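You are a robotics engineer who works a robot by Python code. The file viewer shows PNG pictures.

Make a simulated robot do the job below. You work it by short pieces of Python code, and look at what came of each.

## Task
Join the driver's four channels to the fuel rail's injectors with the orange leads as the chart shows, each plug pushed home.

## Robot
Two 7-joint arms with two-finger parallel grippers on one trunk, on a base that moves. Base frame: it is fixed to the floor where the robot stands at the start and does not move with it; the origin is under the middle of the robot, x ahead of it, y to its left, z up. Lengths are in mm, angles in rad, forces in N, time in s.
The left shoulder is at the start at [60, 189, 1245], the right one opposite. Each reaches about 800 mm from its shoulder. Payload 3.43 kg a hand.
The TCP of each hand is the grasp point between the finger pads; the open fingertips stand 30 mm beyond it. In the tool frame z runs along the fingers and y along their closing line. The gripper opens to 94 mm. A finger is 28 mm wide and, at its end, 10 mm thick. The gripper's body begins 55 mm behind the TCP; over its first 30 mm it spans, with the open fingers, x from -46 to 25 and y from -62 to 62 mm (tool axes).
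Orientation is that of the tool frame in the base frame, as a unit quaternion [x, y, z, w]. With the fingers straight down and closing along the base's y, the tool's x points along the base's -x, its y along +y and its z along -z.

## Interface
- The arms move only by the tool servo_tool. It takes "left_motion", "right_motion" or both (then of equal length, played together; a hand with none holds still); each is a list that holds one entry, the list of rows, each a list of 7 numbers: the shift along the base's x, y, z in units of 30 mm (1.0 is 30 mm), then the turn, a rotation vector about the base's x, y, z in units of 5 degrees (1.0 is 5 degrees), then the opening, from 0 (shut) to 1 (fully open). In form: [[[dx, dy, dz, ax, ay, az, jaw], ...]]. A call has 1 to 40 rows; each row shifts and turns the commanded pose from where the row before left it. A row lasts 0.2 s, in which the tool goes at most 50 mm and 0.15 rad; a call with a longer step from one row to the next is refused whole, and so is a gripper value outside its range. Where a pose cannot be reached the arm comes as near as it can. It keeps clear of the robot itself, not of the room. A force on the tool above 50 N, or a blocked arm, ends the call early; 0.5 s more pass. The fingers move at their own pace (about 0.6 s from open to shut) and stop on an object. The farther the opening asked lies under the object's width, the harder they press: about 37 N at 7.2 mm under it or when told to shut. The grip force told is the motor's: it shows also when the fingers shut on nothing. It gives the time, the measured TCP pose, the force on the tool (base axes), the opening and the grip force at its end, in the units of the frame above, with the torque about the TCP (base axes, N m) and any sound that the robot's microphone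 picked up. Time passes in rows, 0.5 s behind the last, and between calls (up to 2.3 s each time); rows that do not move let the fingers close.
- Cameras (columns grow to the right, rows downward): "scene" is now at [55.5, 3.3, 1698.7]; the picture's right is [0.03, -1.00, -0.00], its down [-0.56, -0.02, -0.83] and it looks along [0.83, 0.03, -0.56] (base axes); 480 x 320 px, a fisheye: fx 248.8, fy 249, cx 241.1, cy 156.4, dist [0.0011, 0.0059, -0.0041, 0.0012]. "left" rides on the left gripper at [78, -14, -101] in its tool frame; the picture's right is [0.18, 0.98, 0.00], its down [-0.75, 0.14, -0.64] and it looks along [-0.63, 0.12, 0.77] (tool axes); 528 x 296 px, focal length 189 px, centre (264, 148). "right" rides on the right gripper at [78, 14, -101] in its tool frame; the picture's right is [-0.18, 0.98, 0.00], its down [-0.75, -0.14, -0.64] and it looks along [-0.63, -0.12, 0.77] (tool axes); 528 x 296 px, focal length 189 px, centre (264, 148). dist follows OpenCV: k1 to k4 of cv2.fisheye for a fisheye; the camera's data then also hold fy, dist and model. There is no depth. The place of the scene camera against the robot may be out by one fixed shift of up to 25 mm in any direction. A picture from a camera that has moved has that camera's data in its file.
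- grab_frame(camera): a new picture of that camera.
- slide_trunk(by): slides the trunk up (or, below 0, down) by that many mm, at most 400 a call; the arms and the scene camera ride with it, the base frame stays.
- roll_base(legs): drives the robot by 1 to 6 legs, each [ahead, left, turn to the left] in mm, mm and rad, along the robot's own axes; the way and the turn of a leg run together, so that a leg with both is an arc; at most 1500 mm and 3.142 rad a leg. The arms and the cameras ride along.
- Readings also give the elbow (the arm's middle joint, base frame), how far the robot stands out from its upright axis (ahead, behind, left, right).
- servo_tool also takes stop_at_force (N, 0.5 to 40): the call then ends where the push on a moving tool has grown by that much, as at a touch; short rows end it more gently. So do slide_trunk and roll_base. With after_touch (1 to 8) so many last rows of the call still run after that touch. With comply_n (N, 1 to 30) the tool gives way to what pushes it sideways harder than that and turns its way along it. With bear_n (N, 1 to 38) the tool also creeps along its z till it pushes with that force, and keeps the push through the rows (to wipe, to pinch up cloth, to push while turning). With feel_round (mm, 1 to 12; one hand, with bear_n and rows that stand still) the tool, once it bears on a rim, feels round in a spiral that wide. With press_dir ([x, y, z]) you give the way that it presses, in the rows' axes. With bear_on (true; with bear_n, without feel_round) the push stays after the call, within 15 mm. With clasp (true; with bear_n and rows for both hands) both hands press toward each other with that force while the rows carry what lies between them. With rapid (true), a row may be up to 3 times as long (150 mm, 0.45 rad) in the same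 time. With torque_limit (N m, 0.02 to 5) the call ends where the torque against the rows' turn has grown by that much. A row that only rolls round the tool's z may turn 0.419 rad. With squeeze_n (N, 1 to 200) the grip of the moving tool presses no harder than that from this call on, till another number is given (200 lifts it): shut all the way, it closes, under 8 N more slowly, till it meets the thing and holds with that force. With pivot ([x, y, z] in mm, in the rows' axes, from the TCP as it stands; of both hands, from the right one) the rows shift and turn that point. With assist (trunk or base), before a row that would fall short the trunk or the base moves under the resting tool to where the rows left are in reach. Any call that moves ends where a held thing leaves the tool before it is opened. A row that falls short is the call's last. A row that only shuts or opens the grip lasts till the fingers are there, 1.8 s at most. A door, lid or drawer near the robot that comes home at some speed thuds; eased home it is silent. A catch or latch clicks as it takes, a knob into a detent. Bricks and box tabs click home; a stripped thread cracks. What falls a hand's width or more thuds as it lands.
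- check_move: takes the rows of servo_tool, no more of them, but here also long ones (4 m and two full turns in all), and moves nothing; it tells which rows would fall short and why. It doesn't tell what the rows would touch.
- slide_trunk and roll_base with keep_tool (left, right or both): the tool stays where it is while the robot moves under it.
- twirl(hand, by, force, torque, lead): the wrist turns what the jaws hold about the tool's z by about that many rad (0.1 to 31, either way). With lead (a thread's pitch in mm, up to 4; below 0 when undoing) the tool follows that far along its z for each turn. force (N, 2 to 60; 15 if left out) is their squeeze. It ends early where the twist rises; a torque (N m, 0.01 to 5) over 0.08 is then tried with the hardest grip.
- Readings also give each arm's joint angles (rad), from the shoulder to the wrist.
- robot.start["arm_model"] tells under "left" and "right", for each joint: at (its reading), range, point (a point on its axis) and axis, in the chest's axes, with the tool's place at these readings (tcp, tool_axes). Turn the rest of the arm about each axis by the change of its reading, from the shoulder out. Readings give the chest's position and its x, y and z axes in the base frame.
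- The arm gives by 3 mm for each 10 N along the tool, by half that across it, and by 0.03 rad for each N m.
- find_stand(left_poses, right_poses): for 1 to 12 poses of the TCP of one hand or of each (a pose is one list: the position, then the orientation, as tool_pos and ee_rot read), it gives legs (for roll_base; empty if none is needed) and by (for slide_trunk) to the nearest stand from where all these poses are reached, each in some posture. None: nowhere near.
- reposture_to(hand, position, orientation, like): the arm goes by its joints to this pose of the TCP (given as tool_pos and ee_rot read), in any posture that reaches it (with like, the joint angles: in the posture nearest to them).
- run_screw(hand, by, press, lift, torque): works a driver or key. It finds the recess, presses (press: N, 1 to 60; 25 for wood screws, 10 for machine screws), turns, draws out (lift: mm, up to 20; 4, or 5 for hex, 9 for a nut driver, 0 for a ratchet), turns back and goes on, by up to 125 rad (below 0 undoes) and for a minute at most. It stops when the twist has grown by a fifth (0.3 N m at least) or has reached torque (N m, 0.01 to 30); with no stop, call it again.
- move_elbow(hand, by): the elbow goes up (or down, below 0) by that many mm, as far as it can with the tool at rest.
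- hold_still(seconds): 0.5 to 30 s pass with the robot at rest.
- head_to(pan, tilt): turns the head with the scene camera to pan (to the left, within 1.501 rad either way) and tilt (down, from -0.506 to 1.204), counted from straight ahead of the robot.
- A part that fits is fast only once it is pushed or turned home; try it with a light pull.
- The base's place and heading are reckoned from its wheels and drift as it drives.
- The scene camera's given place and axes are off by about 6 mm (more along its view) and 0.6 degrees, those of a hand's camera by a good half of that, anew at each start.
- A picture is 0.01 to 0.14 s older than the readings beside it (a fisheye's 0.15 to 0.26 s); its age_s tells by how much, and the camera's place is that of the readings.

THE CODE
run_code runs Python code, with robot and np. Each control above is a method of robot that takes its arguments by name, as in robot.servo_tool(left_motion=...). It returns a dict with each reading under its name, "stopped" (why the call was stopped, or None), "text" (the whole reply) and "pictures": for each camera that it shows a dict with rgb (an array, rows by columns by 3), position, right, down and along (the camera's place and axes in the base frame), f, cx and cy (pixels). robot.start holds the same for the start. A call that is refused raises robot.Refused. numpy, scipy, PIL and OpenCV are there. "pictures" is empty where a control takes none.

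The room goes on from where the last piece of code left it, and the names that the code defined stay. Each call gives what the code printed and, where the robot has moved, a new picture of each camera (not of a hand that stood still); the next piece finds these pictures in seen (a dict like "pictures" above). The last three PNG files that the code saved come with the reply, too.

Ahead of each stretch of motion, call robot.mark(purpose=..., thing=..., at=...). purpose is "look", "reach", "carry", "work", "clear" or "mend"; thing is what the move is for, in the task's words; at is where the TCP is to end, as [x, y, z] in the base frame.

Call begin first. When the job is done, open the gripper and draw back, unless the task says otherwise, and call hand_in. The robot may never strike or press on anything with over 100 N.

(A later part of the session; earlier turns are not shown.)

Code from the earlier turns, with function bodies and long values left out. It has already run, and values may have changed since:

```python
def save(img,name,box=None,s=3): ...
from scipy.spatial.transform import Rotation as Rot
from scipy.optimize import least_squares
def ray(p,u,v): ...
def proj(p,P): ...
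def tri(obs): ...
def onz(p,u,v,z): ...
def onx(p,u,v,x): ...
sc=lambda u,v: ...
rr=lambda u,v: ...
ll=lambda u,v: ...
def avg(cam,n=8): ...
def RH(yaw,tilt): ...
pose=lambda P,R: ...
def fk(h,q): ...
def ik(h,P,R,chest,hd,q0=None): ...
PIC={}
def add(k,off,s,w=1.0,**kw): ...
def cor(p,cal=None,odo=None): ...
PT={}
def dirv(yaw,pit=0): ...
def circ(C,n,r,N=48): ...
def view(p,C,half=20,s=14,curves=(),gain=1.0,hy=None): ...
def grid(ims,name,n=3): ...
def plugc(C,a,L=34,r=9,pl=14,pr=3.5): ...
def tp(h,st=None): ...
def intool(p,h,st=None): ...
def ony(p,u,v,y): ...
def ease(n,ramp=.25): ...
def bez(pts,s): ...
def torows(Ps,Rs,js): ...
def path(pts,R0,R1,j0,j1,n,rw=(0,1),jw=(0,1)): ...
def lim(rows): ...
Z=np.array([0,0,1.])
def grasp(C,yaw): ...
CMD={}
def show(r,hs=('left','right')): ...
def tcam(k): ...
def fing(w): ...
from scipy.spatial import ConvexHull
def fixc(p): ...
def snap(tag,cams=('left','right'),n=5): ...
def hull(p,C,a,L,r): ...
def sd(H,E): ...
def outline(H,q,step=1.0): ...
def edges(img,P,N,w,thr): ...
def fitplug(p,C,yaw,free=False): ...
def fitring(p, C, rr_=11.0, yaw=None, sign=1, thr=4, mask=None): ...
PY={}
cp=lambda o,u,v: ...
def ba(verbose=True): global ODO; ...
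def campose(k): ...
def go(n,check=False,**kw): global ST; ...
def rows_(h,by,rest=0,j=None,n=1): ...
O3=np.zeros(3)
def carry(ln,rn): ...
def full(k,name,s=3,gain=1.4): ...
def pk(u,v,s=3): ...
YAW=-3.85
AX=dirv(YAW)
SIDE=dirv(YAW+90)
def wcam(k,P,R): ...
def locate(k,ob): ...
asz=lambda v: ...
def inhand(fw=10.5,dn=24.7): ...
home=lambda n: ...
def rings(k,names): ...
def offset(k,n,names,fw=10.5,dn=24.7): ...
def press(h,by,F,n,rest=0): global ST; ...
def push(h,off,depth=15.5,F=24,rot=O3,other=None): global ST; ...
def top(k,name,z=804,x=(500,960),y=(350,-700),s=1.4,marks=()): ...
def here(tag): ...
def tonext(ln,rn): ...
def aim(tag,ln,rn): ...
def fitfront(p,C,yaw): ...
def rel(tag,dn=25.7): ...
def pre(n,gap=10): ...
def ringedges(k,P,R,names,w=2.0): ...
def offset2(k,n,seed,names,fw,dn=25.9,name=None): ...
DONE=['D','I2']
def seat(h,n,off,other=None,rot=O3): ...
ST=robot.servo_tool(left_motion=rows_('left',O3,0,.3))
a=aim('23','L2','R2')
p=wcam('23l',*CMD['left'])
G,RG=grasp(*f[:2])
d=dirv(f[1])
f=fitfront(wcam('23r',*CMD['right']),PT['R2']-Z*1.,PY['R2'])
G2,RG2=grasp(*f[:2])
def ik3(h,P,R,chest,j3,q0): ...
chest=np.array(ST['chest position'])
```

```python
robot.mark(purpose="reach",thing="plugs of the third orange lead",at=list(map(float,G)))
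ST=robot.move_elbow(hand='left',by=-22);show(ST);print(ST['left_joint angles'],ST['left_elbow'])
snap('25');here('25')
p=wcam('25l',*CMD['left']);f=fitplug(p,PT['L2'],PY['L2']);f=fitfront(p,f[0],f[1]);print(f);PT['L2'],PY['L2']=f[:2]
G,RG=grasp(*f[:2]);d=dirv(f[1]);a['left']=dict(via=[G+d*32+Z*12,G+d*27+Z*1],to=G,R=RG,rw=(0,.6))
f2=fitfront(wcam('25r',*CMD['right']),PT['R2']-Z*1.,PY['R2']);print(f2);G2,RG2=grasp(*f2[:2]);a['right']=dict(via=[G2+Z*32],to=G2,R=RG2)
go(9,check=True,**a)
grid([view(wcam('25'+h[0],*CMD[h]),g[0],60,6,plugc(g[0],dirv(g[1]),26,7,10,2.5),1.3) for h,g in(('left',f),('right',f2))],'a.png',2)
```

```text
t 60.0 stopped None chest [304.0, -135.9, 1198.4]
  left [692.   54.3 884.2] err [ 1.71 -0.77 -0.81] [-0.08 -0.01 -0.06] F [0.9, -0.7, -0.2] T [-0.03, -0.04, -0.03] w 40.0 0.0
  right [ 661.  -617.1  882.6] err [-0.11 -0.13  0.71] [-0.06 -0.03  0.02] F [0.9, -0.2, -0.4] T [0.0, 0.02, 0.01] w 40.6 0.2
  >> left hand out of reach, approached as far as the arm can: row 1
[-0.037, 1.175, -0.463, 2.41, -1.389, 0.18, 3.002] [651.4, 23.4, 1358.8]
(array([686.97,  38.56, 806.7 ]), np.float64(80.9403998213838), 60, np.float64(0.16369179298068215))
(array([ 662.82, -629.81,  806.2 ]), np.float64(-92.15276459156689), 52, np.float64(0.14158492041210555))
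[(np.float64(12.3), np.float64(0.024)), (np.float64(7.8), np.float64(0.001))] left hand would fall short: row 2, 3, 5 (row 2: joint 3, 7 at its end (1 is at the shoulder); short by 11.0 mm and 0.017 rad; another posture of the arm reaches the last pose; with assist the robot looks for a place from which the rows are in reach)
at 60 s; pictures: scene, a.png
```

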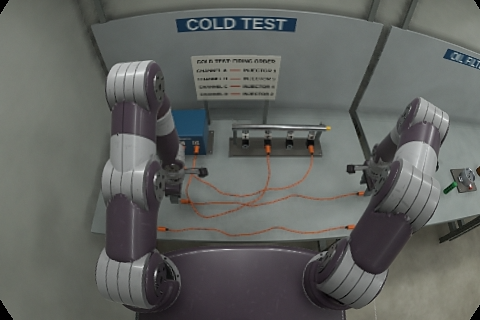

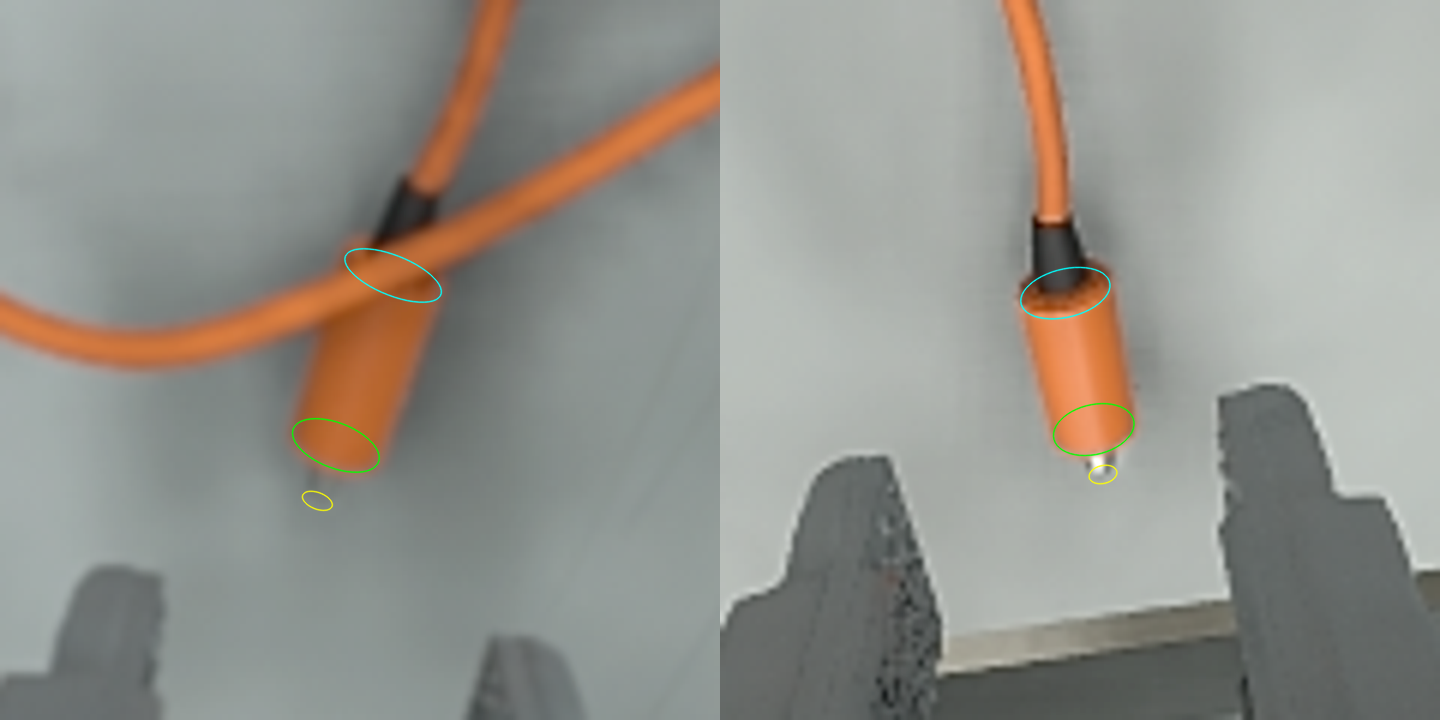

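```python
chest=np.array(ST['chest position']);CA=np.array(ST['chest axes']).T;q0=np.array(ST['left_joint angles'])
H_=G+d*30+Z*52
for j3 in(.9,1.1,1.25):
    q1,_=ik3('left',H_,RG,chest,j3,np.array([-0.04,0.35,1.1,1.45,-0.55,0.35,2.1]));print(q1)
    for s in np.linspace(0,1,6):
        p_,r_,_=fk('left',q0+(q1-q0)*s);print('  ',CA@p_+chest,CA@r_[:,2])
```

```text
[-0.03  0.44  0.9   1.63 -0.82  0.24  2.31]
   [689.72  54.75 885.76] [ 0.    0.18 -0.98]
   [700.31  55.61 891.27] [ 0.01  0.18 -0.98]
   [705.27  56.4  893.91] [ 0.02  0.19 -0.98]
   [704.84  56.99 893.51] [ 0.02  0.18 -0.98]
   [699.37  57.27 890.  ] [ 0.02  0.18 -0.98]
   [689.29  57.13 883.36] [ 0.03  0.17 -0.98]
[-0.03  0.32  1.1   1.48 -0.65  0.29  2.13]
   [689.72  54.75 885.76] [ 0.    0.18 -0.98]
   [704.27  56.78 893.16] [ 0.02  0.19 -0.98]
   [710.88  58.32 896.84] [ 0.02  0.2  -0.98]
   [710.07  59.07 896.51] [ 0.03  0.2  -0.98]
   [702.56  58.74 892.  ] [ 0.03  0.19 -0.98]
   [689.29  57.13 883.36] [ 0.03  0.17 -0.98]
[-0.03  0.23  1.25  1.36 -0.55  0.34  2.02]
   [689.72  54.75 885.76] [ 0.    0.18 -0.98]
   [707.77  57.97 894.67] [ 0.02  0.2  -0.98]
   [715.75  60.3  899.24] [ 0.03  0.21 -0.98]
   [714.5   61.22 898.96] [ 0.03  0.21 -0.98]
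   [705.2   60.27 893.63] [ 0.03  0.2  -0.98]
   [689.29  57.13 883.36] [ 0.03  0.17 -0.98]
at 60 s; pictures: none, as the robot has not moved
```

```python
q1,_=ik3('left',H_,RG,chest,1.2,q1)
robot.mark(purpose="mend",thing="left arm's posture, to reach the third orange lead",at=list(map(float,H_)))
ST=robot.reposture_to(hand='left',position=list(map(float,H_)),orientation=list(map(float,RG.as_quat())),like=list(map(float,q1)));show(ST);print(ST['left_joint angles'],ST['left_elbow'])
snap('26');here('26')
p=wcam('26l',*CMD['left']);f=fitplug(p,PT['L2'],PY['L2']);f=fitfront(p,f[0],f[1]);print(f);PT['L2'],PY['L2']=f[:2]
G,RG=grasp(*f[:2]);d=dirv(f[1]);a['left']=dict(via=[G+d*32+Z*12,G+d*27+Z*1],to=G,R=RG,rw=(0,.6))
go(9,check=True,**a)
grid([view(wcam('26'+h[0],*CMD[h]),g[0],60,6,plugc(g[0],dirv(g[1]),26,7,10,2.5),1.3) for h,g in(('left',f),('right',f2))],'a.png',2)
```

```text
t 63.5 stopped None chest [305.0, -137.0, 1167.2]
  left [688.6  57.3 884.5] err [-1.7   2.04 -0.5 ] [-0.47 -0.53 -5.9 ] F [1.0, 0.4, -0.3] T [-0.02, -0.02, -0.01] w 40.0 0.1
  right [ 660.8 -617.   882.5] err [-0.33 -0.21  0.5 ] [-0.05 -0.02  0.01] F [0.2, -0.2, 0.0] T [-0.02, -0.04, 0.0] w 40.6 0.0
[-0.023, 1.079, -0.482, 2.485, -1.323, 0.175, 2.815] [629.9, 25.2, 1357.6]
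(array([687.67,  37.64, 806.7 ]), np.float64(81.05780462741298), 65, np.float64(0.16802684887180772))
[(np.float64(12.3), np.float64(0.001)), (np.float64(7.8), np.float64(0.001))] every row is in reach
at 63 s; pictures: scene, left, a.png
```

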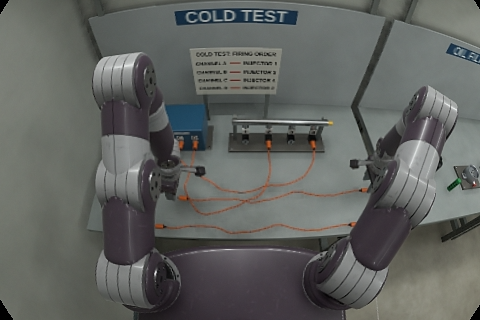

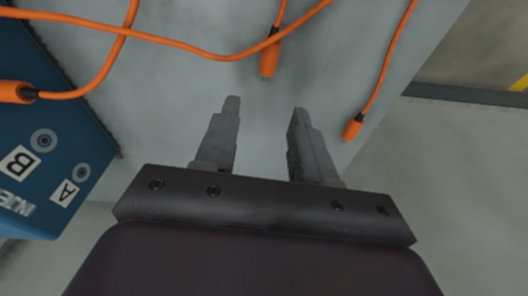

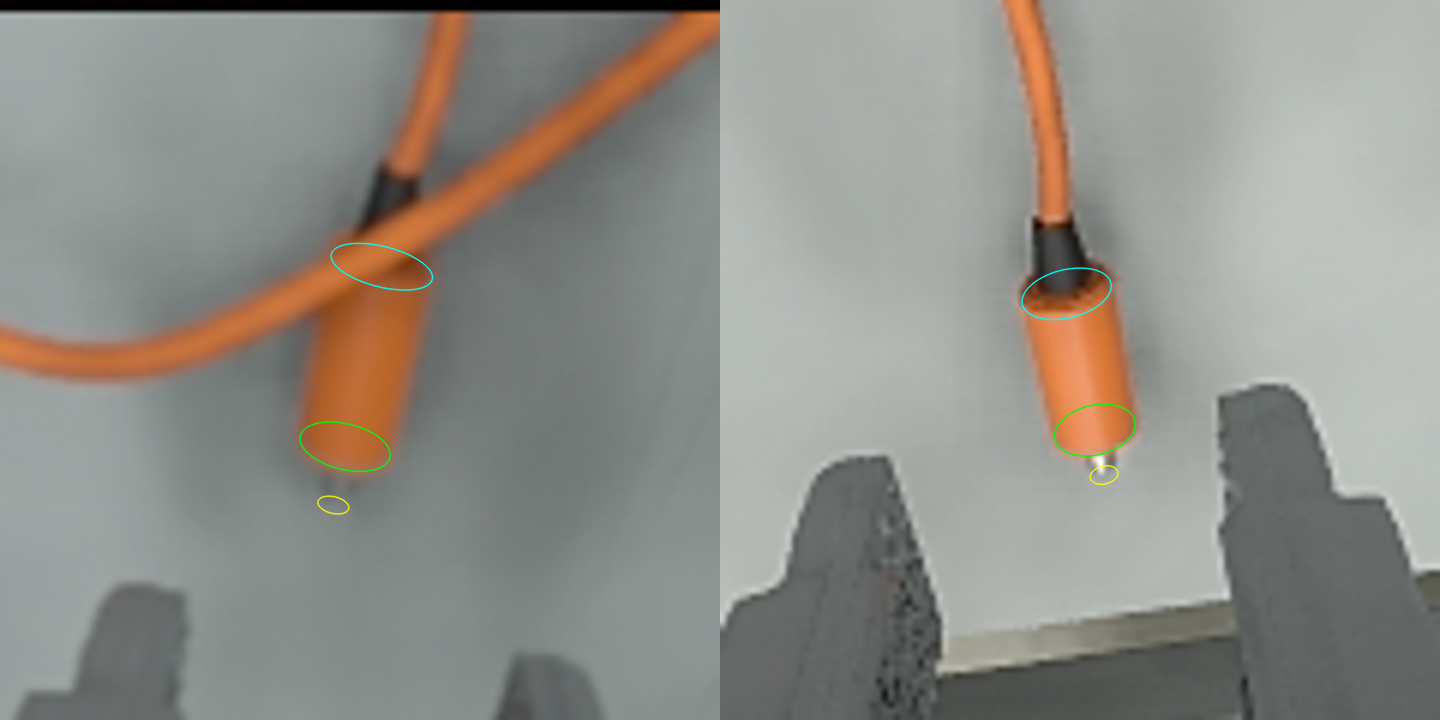

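```python
robot.mark(purpose="reach",thing="plugs of the third orange lead",at=list(map(float,G)))
go(9,**a,stop_at_force=4);print(ST['left_joint angles'],ST['right_joint angles'])
IH=rel('27')
```

```text
t 68.6 stopped stopped in row 9 (left hand): the force on the tool changed by as much as was asked; the commanded pose now lies on the row's line, as far along as the tool got chest [304.3, -136.3, 1148.5]
  left [690.3  29.7 831.9] err [ 4.42  3.42 -0.  ] [0.62 0.57 0.04] F [-0.2, 0.4, 0.3] T [0.01, -0.03, -0.02] w 40.0 0.0
  right [ 664.5 -619.3  832.5] err [ 1.25 -0.98  1.1 ] [-0.06 -0.2  -0.19] F [-0.6, -0.2, -0.7] T [-0.01, 0.02, -0.03] w 40.6 0.1
  >> left joints allow a turn about the tool's z of: [6.109, 0.0]
  >> right joints allow a turn about the tool's z of: [1.396, -4.538]
  >> stopped in row 9 (left hand): the force on the tool changed by as much as was asked; the commanded pose now lies on the row's line, as far along as the tool got
[-0.117, 1.194, -0.483, 2.421, -1.445, 0.183, 3.035] [0.623, 1.133, -0.215, 1.929, -0.641, 0.23, 1.55]
left [689.72  30.36 831.86] plug from TCP [  5.79   2.2  -25.7 ] (np.float64(-0.9926718043012385), 58, np.float64(0.35377945691359725))
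right [ 664.44 -618.84  832.85] plug from TCP [  9.08  -1.17 -25.7 ] (np.float64(0.19552705280498014), 57, np.float64(0.1482482311970163))
at 69 s; pictures: scene, right, left, a.png
```

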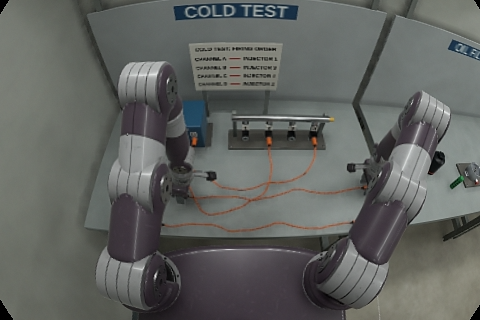

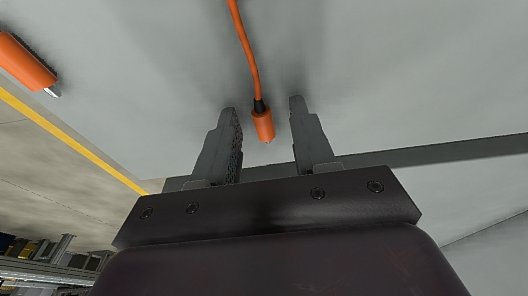

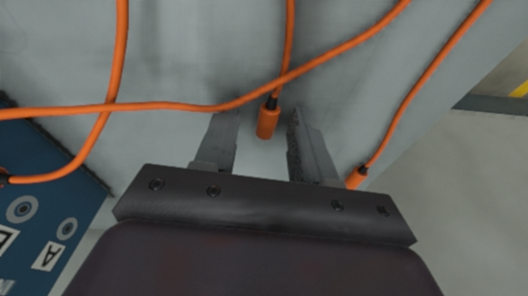

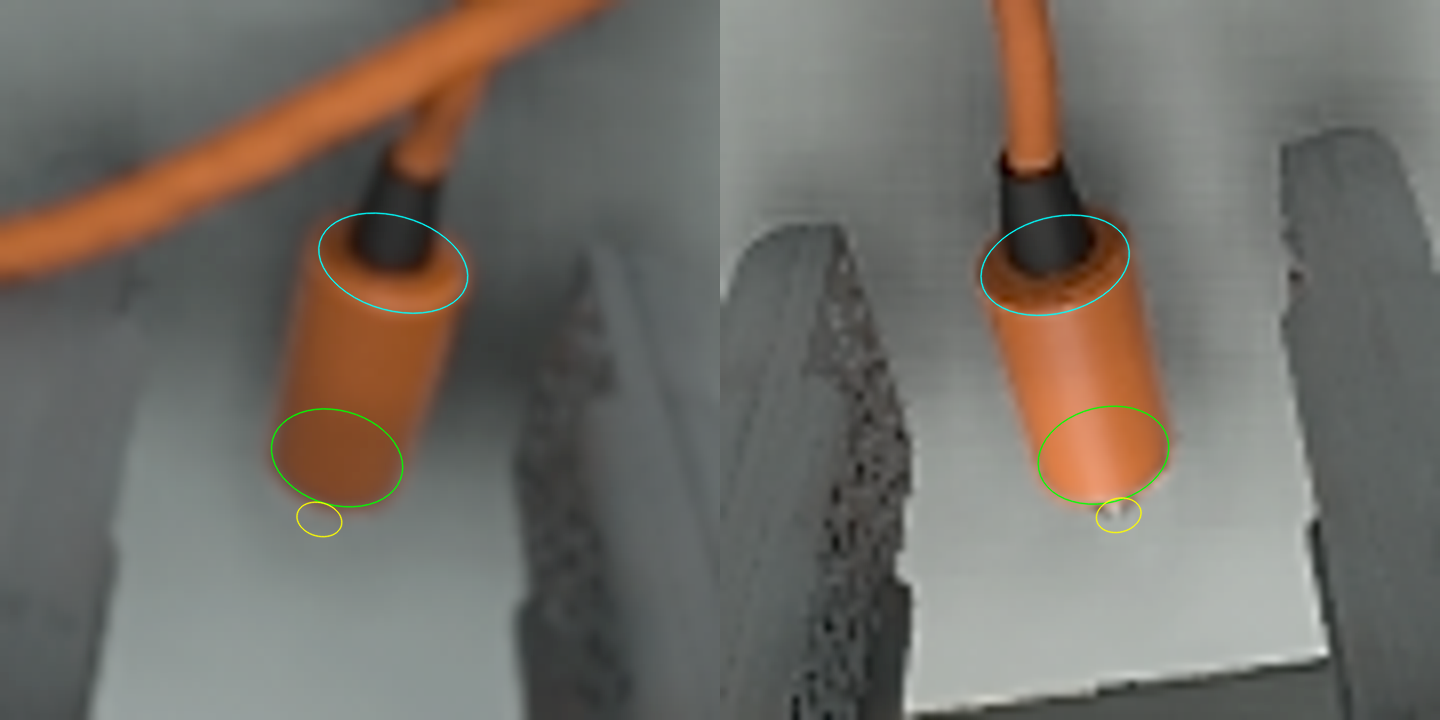

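```python
b=dict(left=dict(by=np.array([0,-4.8,.2]),R=Rot.from_rotvec([0,0,-.018])*CMD['left'][1]),right=dict(by=np.array([-.8,.6,-1.3])))
go(2,check=True,**b)
go(2,**b);print(ST['left_joint angles'],ST['right_joint angles'])
IH=rel('28')
```

```text
[(np.float64(2.4), np.float64(0.009)), (np.float64(0.8), np.float64(0.0))] every row is in reach
t 69.3 stopped None chest [304.2, -136.4, 1148.6]
  left [689.5  24.5 832.5] err [-0.22 -1.06  0.44] [0.04 0.06 0.28] F [-0.5, -0.3, 0.0] T [-0.01, 0.04, -0.01] w 40.0 0.1
  right [ 662.8 -619.   831.9] err [-0.84 -0.76  0.35] [-0.06  0.05  0.1 ] F [-0.4, -0.2, 1.5] T [0.02, 0.02, 0.02] w 40.6 0.0
  >> left joints allow a turn about the tool's z of: [6.109, 0.0]
  >> right joints allow a turn about the tool's z of: [1.396, -4.538]
[-0.136, 1.185, -0.468, 2.412, -1.414, 0.187, 3.011] [0.625, 1.133, -0.211, 1.932, -0.661, 0.225, 1.567]
left [688.96  25.22 832.93] plug from TCP [  9.94   2.59 -25.7 ] (np.float64(0.300204240081786), 57, np.float64(0.31060097279919757))
right [ 662.74 -618.85  832.27] plug from TCP [ 10.69   0.47 -25.7 ] (np.float64(-0.035580789922657716), 56, np.float64(0.1765238655343953))
at 69 s; pictures: scene, left, a.png
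```

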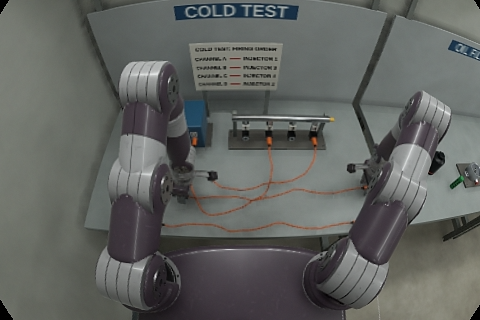

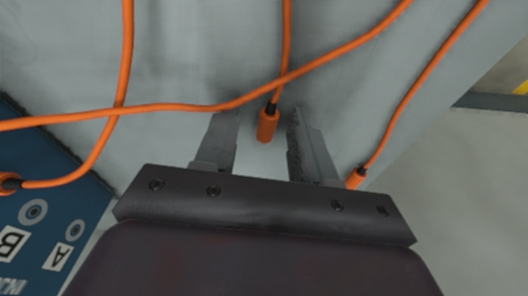

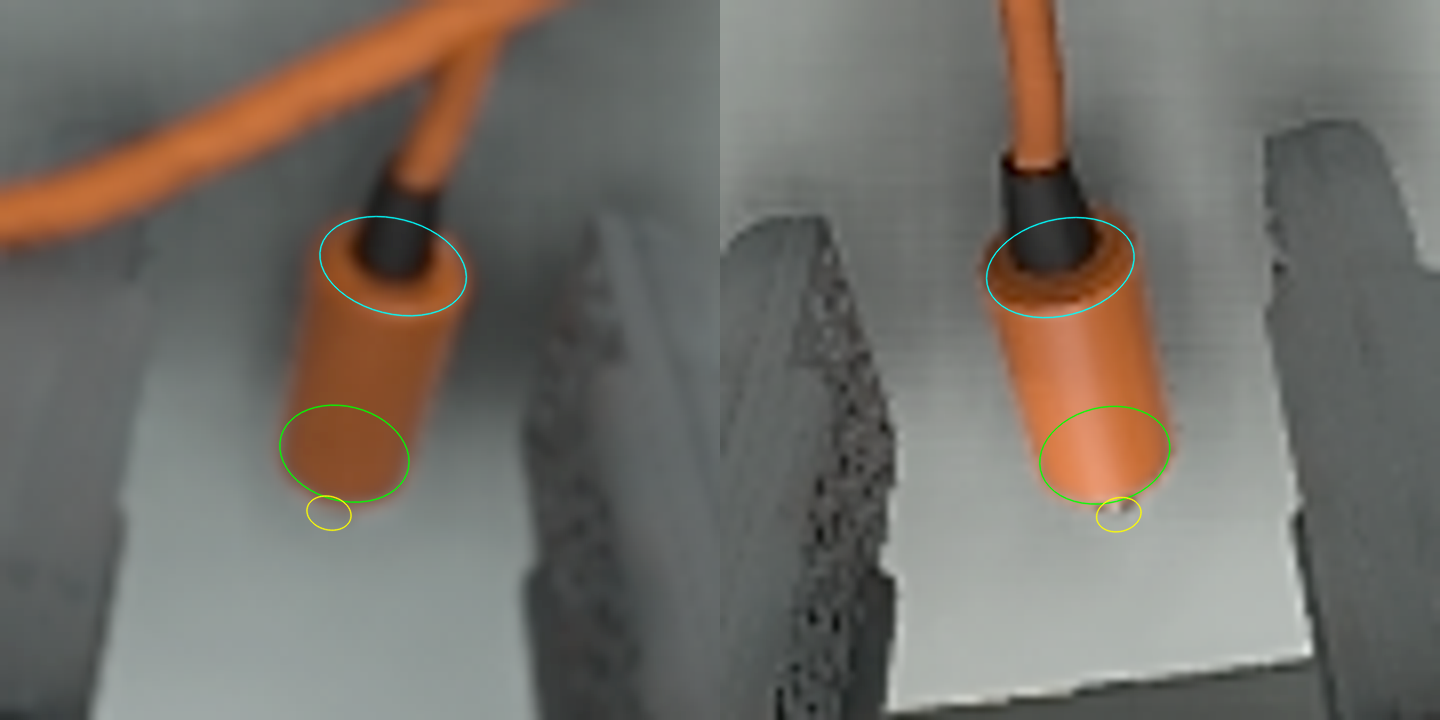

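```python
ST=robot.servo_tool(left_motion=rows_('left',O3,0,0.),right_motion=rows_('right',O3,0,0.));show(ST)
assert all(12.5<ST[h+'_grip_width']<14.5 for h in CMD)
snap('29');here('29')
G,RG=pre('B');P=CMD['left'][0];a={'left':dict(via=[P+Z*35+SIDE*55+AX*10,G-AX*70+SIDE*5+Z*3],to=G,R=RG,rw=(.06,.87))}
G,RG=pre('I3');P=CMD['right'][0];a['right']=dict(via=[P+Z*80+SIDE*55,G-AX*80+Z*18],to=G,R=RG,rw=(.12,.92))
go(18,check=True,**a)
grid([view(tcam(k),[0,0,25],36,10,inhand(10,25.9),1.6) for k in('29l','29r')],'a.png',2)
```

```text
t 70.4 stopped None chest [304.3, -136.4, 1148.6]
  left [689.3  24.7 832.5] err [ 0.34 -0.52 -0.43] [0.17 0.16 0.02] F [1.5, -0.4, -0.5] T [-0.04, -0.02, -0.04] w 13.3 37.1
  right [ 663.2 -618.7  831.9] err [ 0.46  0.15 -0.37] [0.05 0.1  0.14] F [0.0, 0.0, -0.1] T [0.0, 0.0, 0.03] w 13.4 37.1
  >> left joints allow a turn about the tool's z of: [6.109, 0.0]
  >> right joints allow a turn about the tool's z of: [1.396, -4.538]
[(np.float64(14.3), np.float64(0.123)), (np.float64(26.9), np.float64(0.131))] every row is in reach
at 70 s; pictures: scene, right, left, a.png
```

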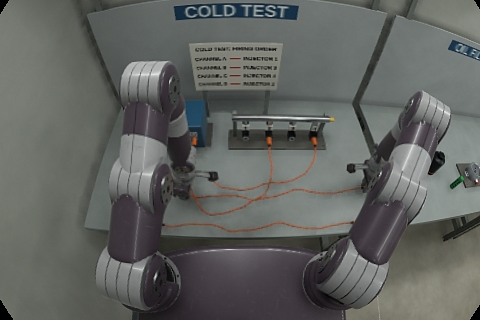

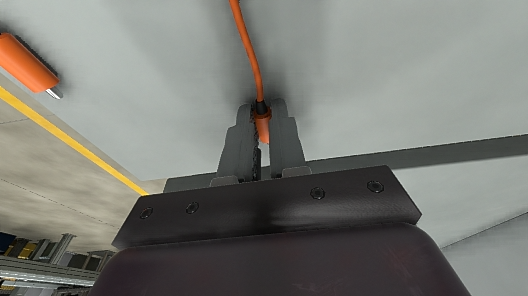

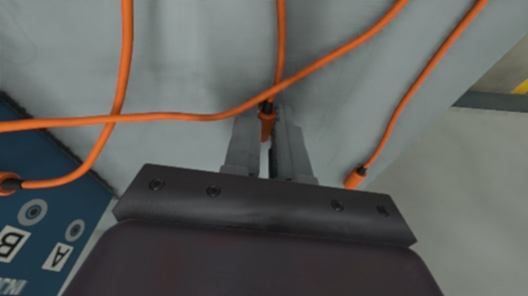

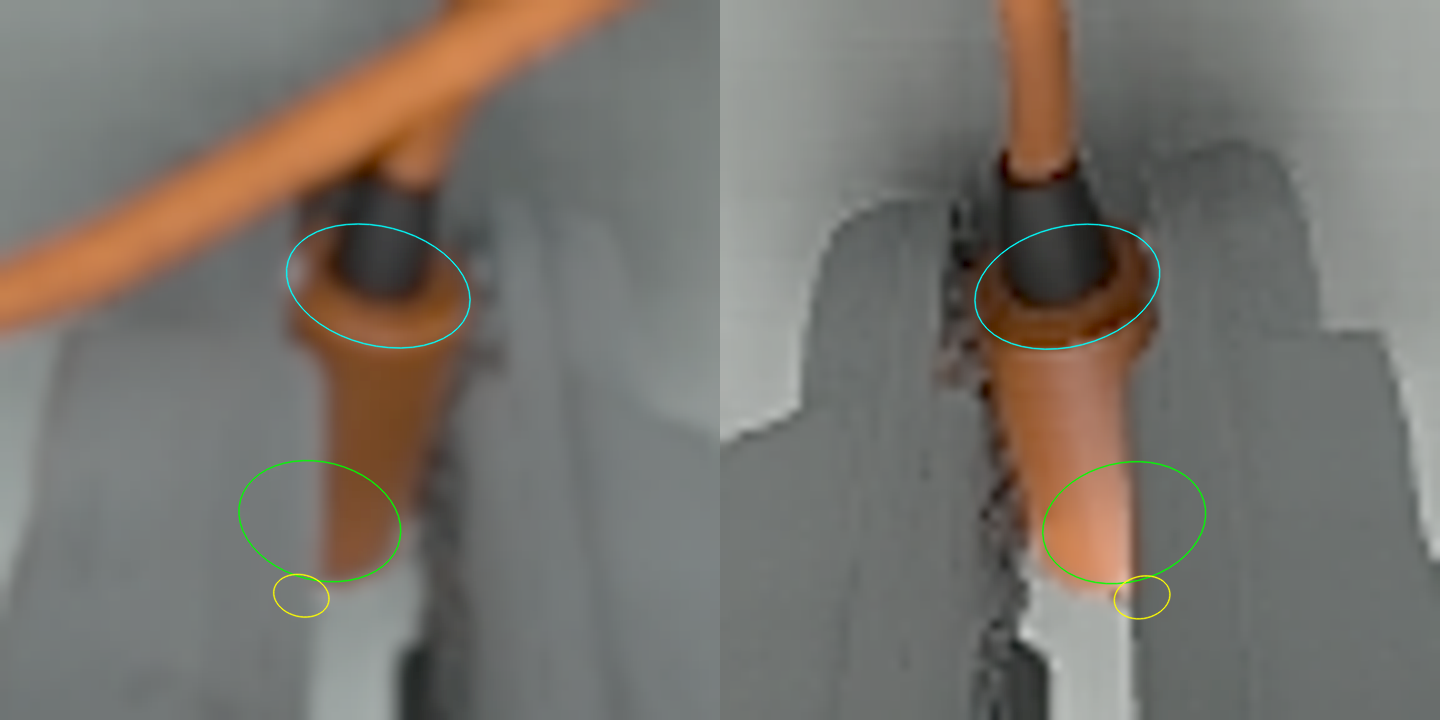

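```python
robot.mark(purpose="carry",thing="third orange lead, to channel B and injector 3",at=list(map(float,a['left']['to'])))
go(18,**a);print(ST['left_joint angles'],ST['right_joint angles'])
snap('30',('left','right','scene'))
grid([view(tcam(k),[0,0,25],36,10,inhand(11,25.9),1.6) for k in('30l','30r')],'a.png',2)
def offset2(k,n,seed,names,fw,dn=25.9):
    Pm=(tp(PIC[k]['cam'],PIC[k]['st'])[0]+campose(k)[0])/2
    P,R=locate(k,rings(k,seed)) if seed else (Pm,Rot.concatenate([tp(PIC[k]['cam'],PIC[k]['st'])[1],campose(k)[1]]).mean());x=np.r_[P-Pm,0,0,0]
    for w in(3,2,1.3):
        E=ringedges(k,Pm+x[:3],Rot.from_rotvec(x[3:])*R,names,w)
        def f(x):
            c=wcam(k,Pm+x[:3],Rot.from_rotvec(x[3:])*R);return np.r_[np.concatenate([sd(ConvexHull(proj(c,circ(PT[m],AX,rad))),e)/.5 for m,rad,e in E]),x[:3]/1.2,x[3:]/.002]
        s=least_squares(f,x,x_scale=[1,1,1,.005,.005,.005],loss='soft_l1');x=s.x
    P,R=Pm+x[:3],Rot.from_rotvec(x[3:])*R;Q=R*RH(YAW,TL[PIC[k]['cam']]).inv();o=asz(PT[n]-P-Q.apply(AX*(23+fw)-Z*dn))
    print('  edges',[(m,rad,len(e)) for m,rad,e in E],'rms',round(np.sqrt(np.mean(s.fun**2))*.5,2),'Pm',Pm,'P',P,'socket - tip',o,'rot',asz(np.degrees(Q.as_rotvec())))
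    VW[k]=view(wcam(k,P,R),[274,140],170,4,[circ(PT[m],AX,r_) for m in names for r_ in(11.3,)],1.4,60)
    return o
VW={};TL={'left':10,'right':10}
offL=offset2('30l','B',['A'],list('ABCD'),11);offR=offset2('30r','I3',['I1'],['I1','I2','I3','I4'],11.3)
grid([VW['30l'],VW['30r']],'b.png',1)
_=top('30s','c.png')
```

```text
t 75.0 stopped None chest [305.9, -134.8, 1151.6]
  left [850.2  99.7 885. ] err [ 1.01 -0.03 -0.27] [-0.24  0.02  0.03] F [-0.7, 0.3, 0.3] T [0.04, 0.03, 0.02] w 13.3 36.8
  right [ 817.4 -357.3  885.7] err [-1.43  0.35 -0.48] [-0.25  0.14  0.15] F [-0.2, 0.4, 0.4] T [0.0, 0.03, 0.0] w 13.5 36.8
  >> left joints allow a turn about the tool's z of: [2.618, -3.316]
  >> right joints allow a turn about the tool's z of: [2.967, -2.967]
[0.183, 1.087, -0.272, 1.82, 0.108, 0.337, -0.286] [0.0, 1.023, -0.194, 1.84, -0.017, 0.298, 0.019]
    A (array([311.31, 158.79]), 39, 0.12) (array([311.14, 158.74]), 24, 0.07)
30l read [850.2  99.7 885. ] cam [849.26 100.47 884.19] fit [849.74 100.36 884.75] [ 0. -0.  0.] res [0.02 0.01]
  edges [('A', 11.3, 22), ('A', 6.3, 6), ('B', 11.3, 23), ('B', 6.3, 11), ('C', 11.3, 25), ('D', 11.3, 28)] rms 0.12 Pm [849.73 100.08 884.6 ] P [850.11 100.32 884.43] socket - tip [ 9.12 -0.81  0.84] rot [-0.24  0.01  0.12]
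    I1 (array([469.26, 123.32]), 87, 0.2) (array([469.37, 123.16]), 50, 0.09)
30r read [ 817.4 -357.3  885.7] cam [ 817.23 -356.1   885.53] fit [ 817.68 -356.3   886.6 ] [ 0.04 -0.01 -0.01] res [0.03 0.05]
  edges [('I1', 11.3, 80), ('I1', 6.3, 46), ('I2', 11.3, 25), ('I3', 11.3, 15), ('I3', 6.3, 17), ('I4', 11.3, 18)] rms 0.27 Pm [ 817.32 -356.7   885.62] P [ 817.99 -356.44  886.49] socket - tip [ 9.69 -1.42 -0.22] rot [-0.17  0.16  0.24]
at 75 s; pictures: scene, right, left, a.png, b.png, c.png
```

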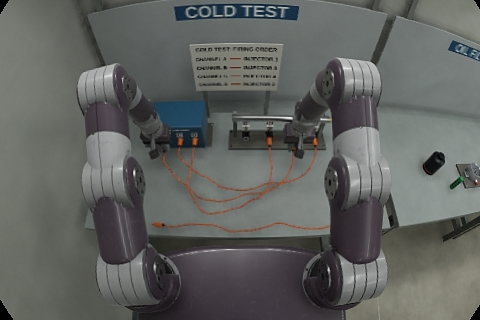

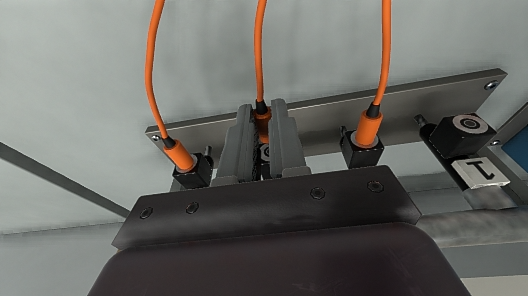

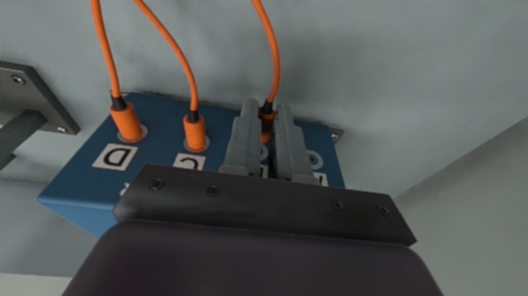

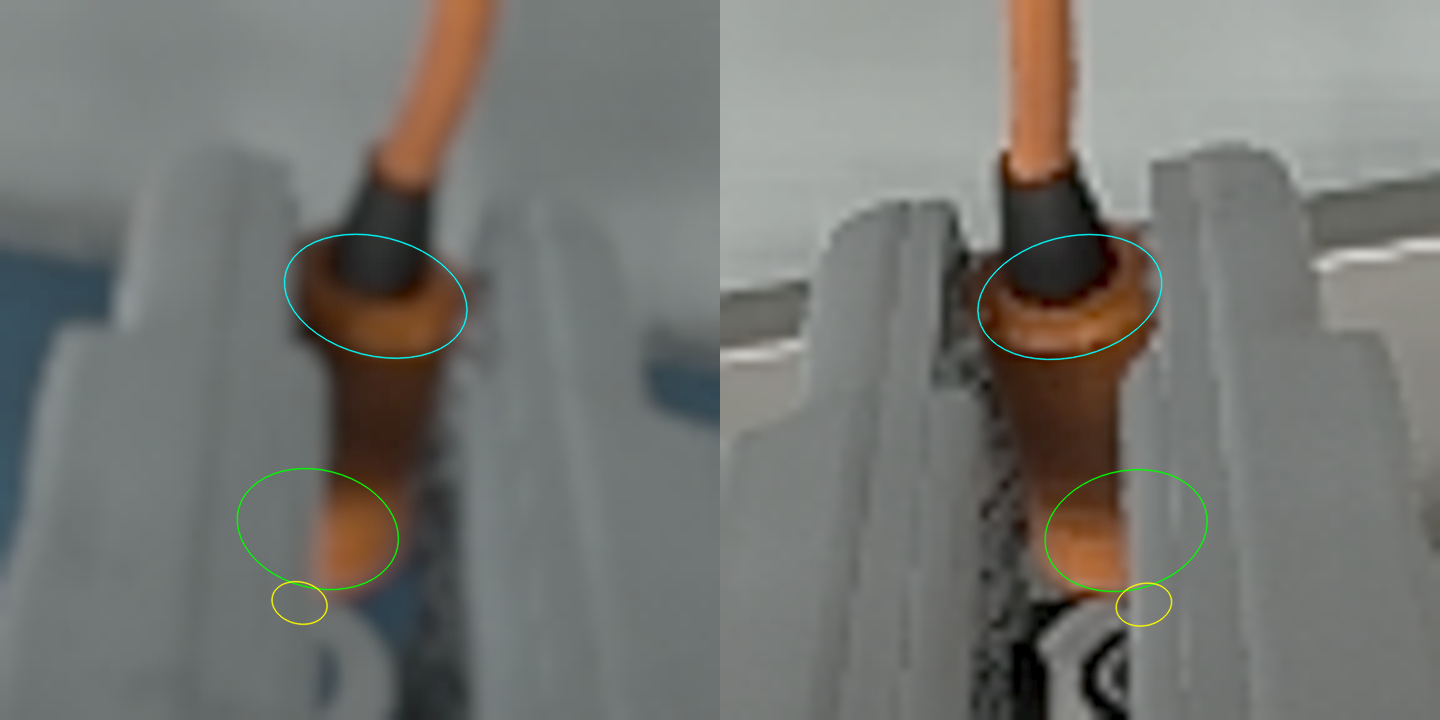

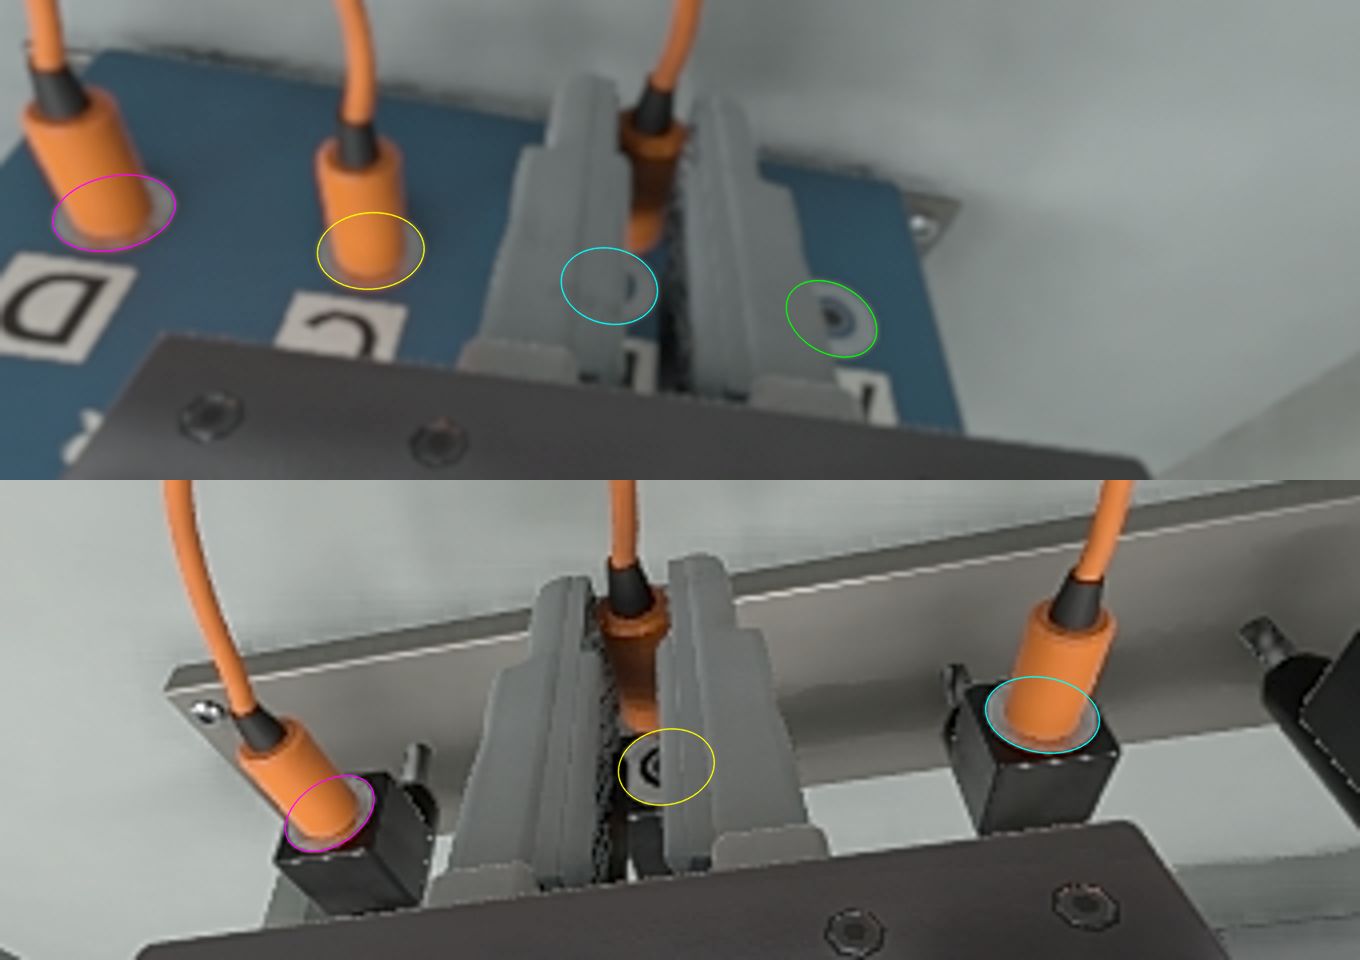

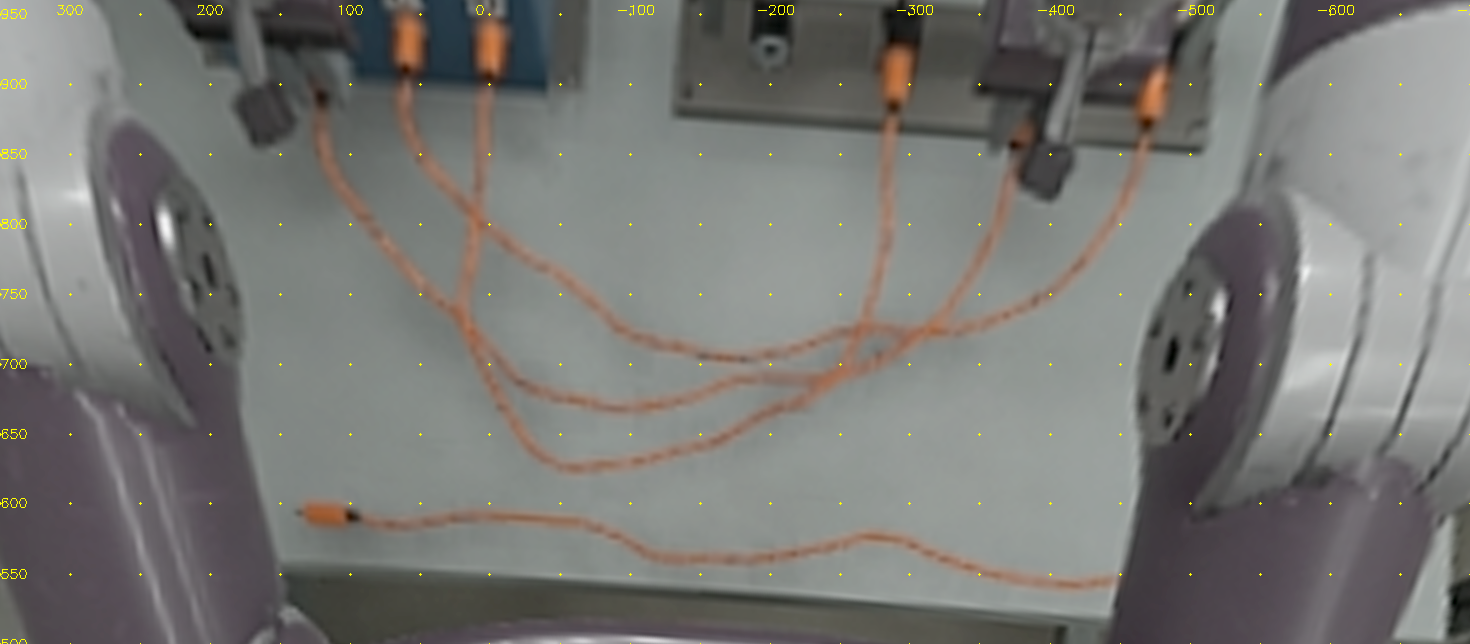

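```python
seat('right','I3',offR+[0,0,.5])
snap('31');offset2('31r','I3',[],['I2','I4'],11.3);offL=offset2('31l','B',['A'],list('ABCD'),11)
grid([VW['31l'],VW['31r']],'b.png',1)
```

```text
t 77.7 stopped None chest [303.4, -136.1, 1150.5]
  left [849.2  99.6 886.4] err [ 0.01 -0.13  1.13] [-0.24  0.02  0.03] F [-0.7, -0.5, -1.1] T [0.02, -0.01, -0.02] w 13.3 36.9
  right [ 839.  -359.6  886.9] err [0. 0. 0.] [-0.32  0.94  0.02] F [-12.3, -1.3, 0.1] T [-0.06, 0.28, -0.05] w 13.4 37.2
  >> right joints allow a turn about the tool's z of: [2.967, -2.967]
  >> heard: snap
moved [21.71 -0.84  1.2 ] F [-12.18  -2.12   0.1 ]
t 78.8 stopped None chest [306.9, -135.4, 1149.6]
  right [ 838.7 -359.7  886.6] err [ 7.22 -0.61 -0.8 ] [-0.24  0.25  0.15] F [3.4, -0.9, -3.1] T [-0.01, 0.02, 0.0] w 13.4 37.1
  >> right joints allow a turn about the tool's z of: [2.967, -2.967]
moved [-0.29 -0.12 -0.3 ] F [ 3.45 -0.67 -3.1 ]
pull [ 1.66 -0.78 -2.59]
  edges [('I2', 11.3, 26), ('I4', 11.3, 24)] rms 0.23 Pm [ 838.02 -359.21  886.61] P [ 838.24 -358.78  886.34] socket - tip [-10.65  -0.31  -0.04] rot [-0.26  0.2   0.09]
    A (array([311.5 , 158.57]), 40, 0.14) (array([311.65, 158.57]), 26, 0.14)
31l read [850.   99.9 885.2] cam [849.75 100.39 884.17] fit [850.01 100.09 884.83] [ 0. -0. -0.] res [-0.01  0.01]
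  edges [('A', 11.3, 23), ('A', 6.3, 7), ('B', 11.3, 22), ('B', 6.3, 11), ('C', 11.3, 24), ('D', 11.3, 29)] rms 0.12 Pm [849.87 100.15 884.69] P [850.61 100.2  884.43] socket - tip [ 8.62 -0.74  0.84] rot [-0.24  0.01  0.15]
at 79 s; pictures: scene, right, b.png
```

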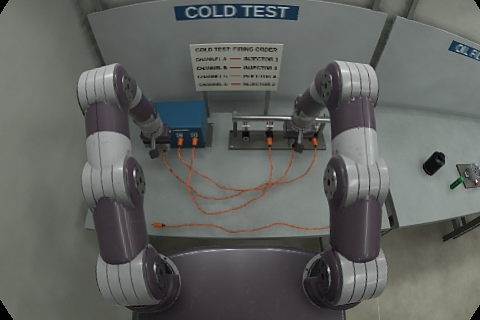

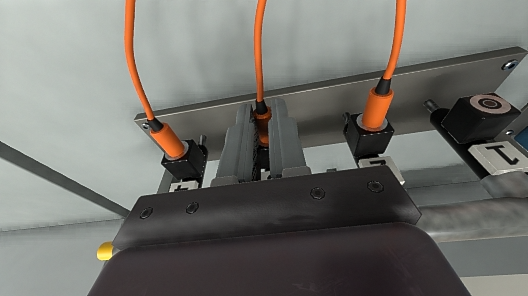

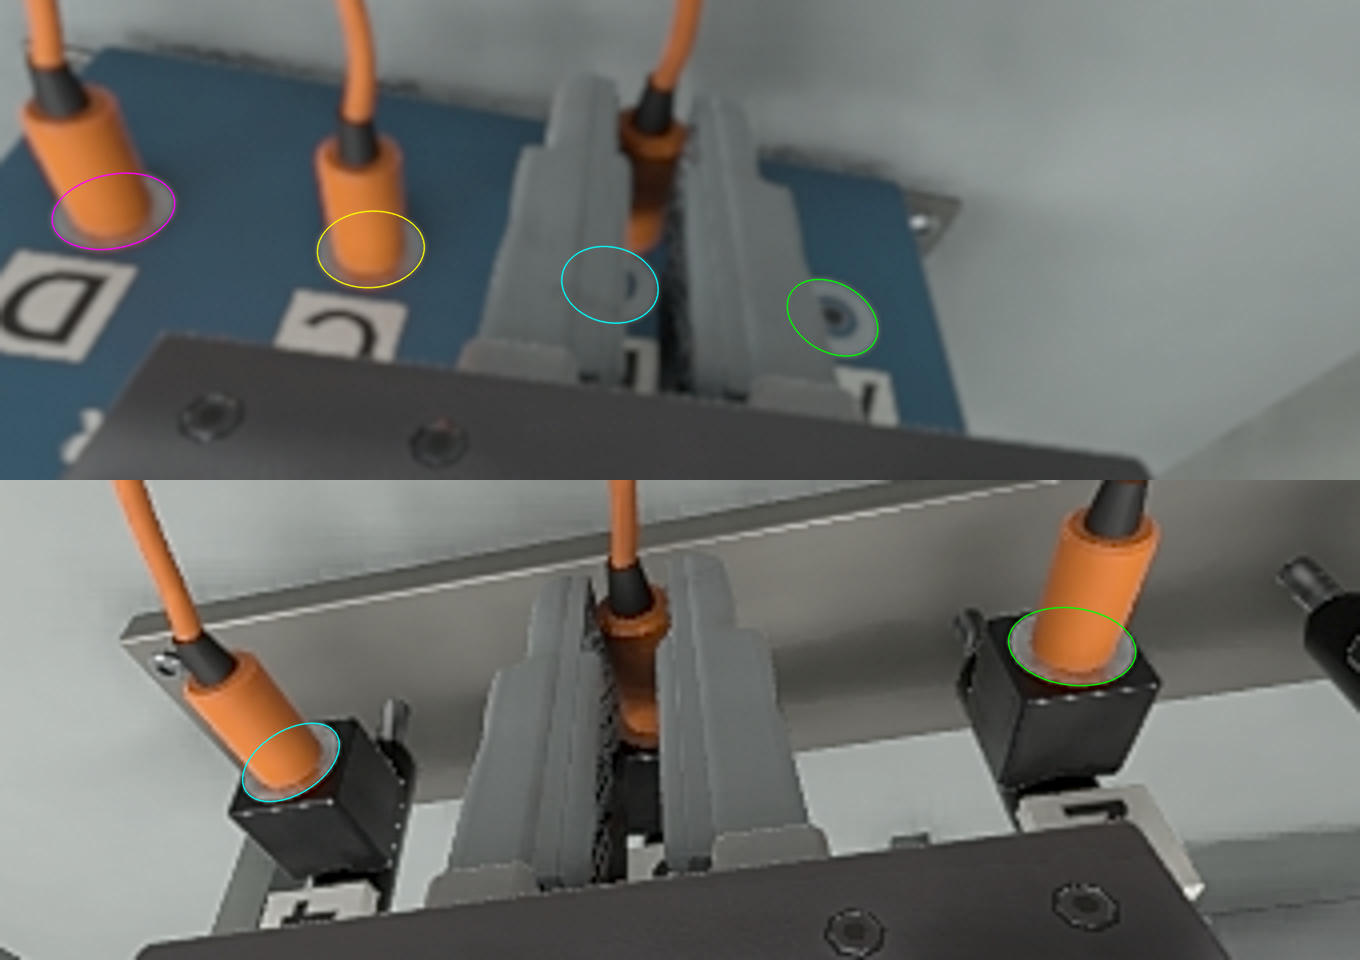

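```python
DONE.append('I3')
seat('left','B',offL+[.8,0,0],other=.3)
snap('32');offset2('32l','B',['A'],list('ACD'),11)
grid([view(tcam(k),[0,0,25],36,10,gain=1.5) for k in('32l','32r')],'b.png',2)
here('32')
def tonext1(tl=0,tr=10,rwl=(.17,.97),rwr=(.17,.97),yl=86.3,yr=-93.5,hov=50):
    a={}
    for h,n,t,rw,y in(('left','L1',tl,rwl,yl),('right','R1',tr,rwr,yr)):
        G,_=grasp(PT[n],y);P=CMD[h][0]
        a[h]=dict(via=[P+Z*45-AX*10,P+Z*60-AX*60,G+Z*100],to=G+Z*hov+dirv(y)*(10-t)*.5,R=RH(y,t),rw=rw,jaw=.42,jw=(.1,.6))
    return a
def chk(a,n=20,hs=('left','right'),dn=52):
    mv={}
    for h in hs:
        d=a[h];P,R=CMD[h];mv[h+'_motion']=[torows(*path([P,*d['via'],d['to']],R,d['R'],.3,.42,n,d['rw']))+[[0,0,-dn/150,0,0,0,.42]]*5]
    print([lim(v[0]) for v in mv.values()],robot.check_move(**mv)['text'])
for tl in(10,0):
    print(tl);chk(tonext1(tl))
```

```text
t 82.6 stopped None chest [301.9, -135.4, 1150.0]
  left [868.6  97.3 887.8] err [0. 0. 0.] [-0.29  1.05 -0.32] F [-16.6, 1.6, 5.4] T [0.03, 0.29, 0.0] w 13.4 36.9
  right [ 837.6 -360.8  887.3] err [ 6.12 -1.71 -0.1 ] [-0.24  0.14  0.03] F [-0.3, 0.7, -0.5] T [-0.02, 0.0, -0.03] w 28.4 0.1
  >> left joints allow a turn about the tool's z of: [2.793, -3.142]
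  >> right joints allow a turn about the tool's z of: [2.967, -2.967]
  >> heard: snap
moved [18.73 -1.35  2.6 ] F [-16.67   0.48   5.4 ]
t 83.7 stopped None chest [306.7, -135.9, 1150.0]
  left [867.7  97.6 887.2] err [ 9.42 -0.39 -1.1 ] [-0.11 -0.22 -0.19] F [5.6, -1.0, -0.4] T [-0.03, -0.14, -0.01] w 13.4 37.2
  >> left joints allow a turn about the tool's z of: [2.618, -3.316]
moved [-0.92  0.24 -0.6 ] F [ 5.65 -0.62 -0.4 ]
pull [ 4.11 -0.32  0.22]
    A (array([319.59, 145.5 ]), 70, 0.11) (array([319.65, 145.45]), 38, 0.08)
32l read [867.7  97.6 887.2] cam [866.15  99.34 887.54] fit [866.89  97.93 887.04] [-0.01  0.   -0.  ] res [-0.03 -0.02]
  edges [('A', 11.3, 49), ('A', 6.3, 39), ('C', 11.3, 24), ('D', 11.3, 31)] rms 0.14 Pm [866.92  98.47 887.37] P [868.03  98.48 886.11] socket - tip [-8.96  0.01 -0.95] rot [-0.3  -0.18 -0.16]
10
[(np.float64(27.2), np.float64(0.12)), (np.float64(34.8), np.float64(0.119))] every row is in reach
0
[(np.float64(27.2), np.float64(0.121)), (np.float64(34.8), np.float64(0.119))] every row is in reach
at 84 s; pictures: scene, right, left, b.png
```

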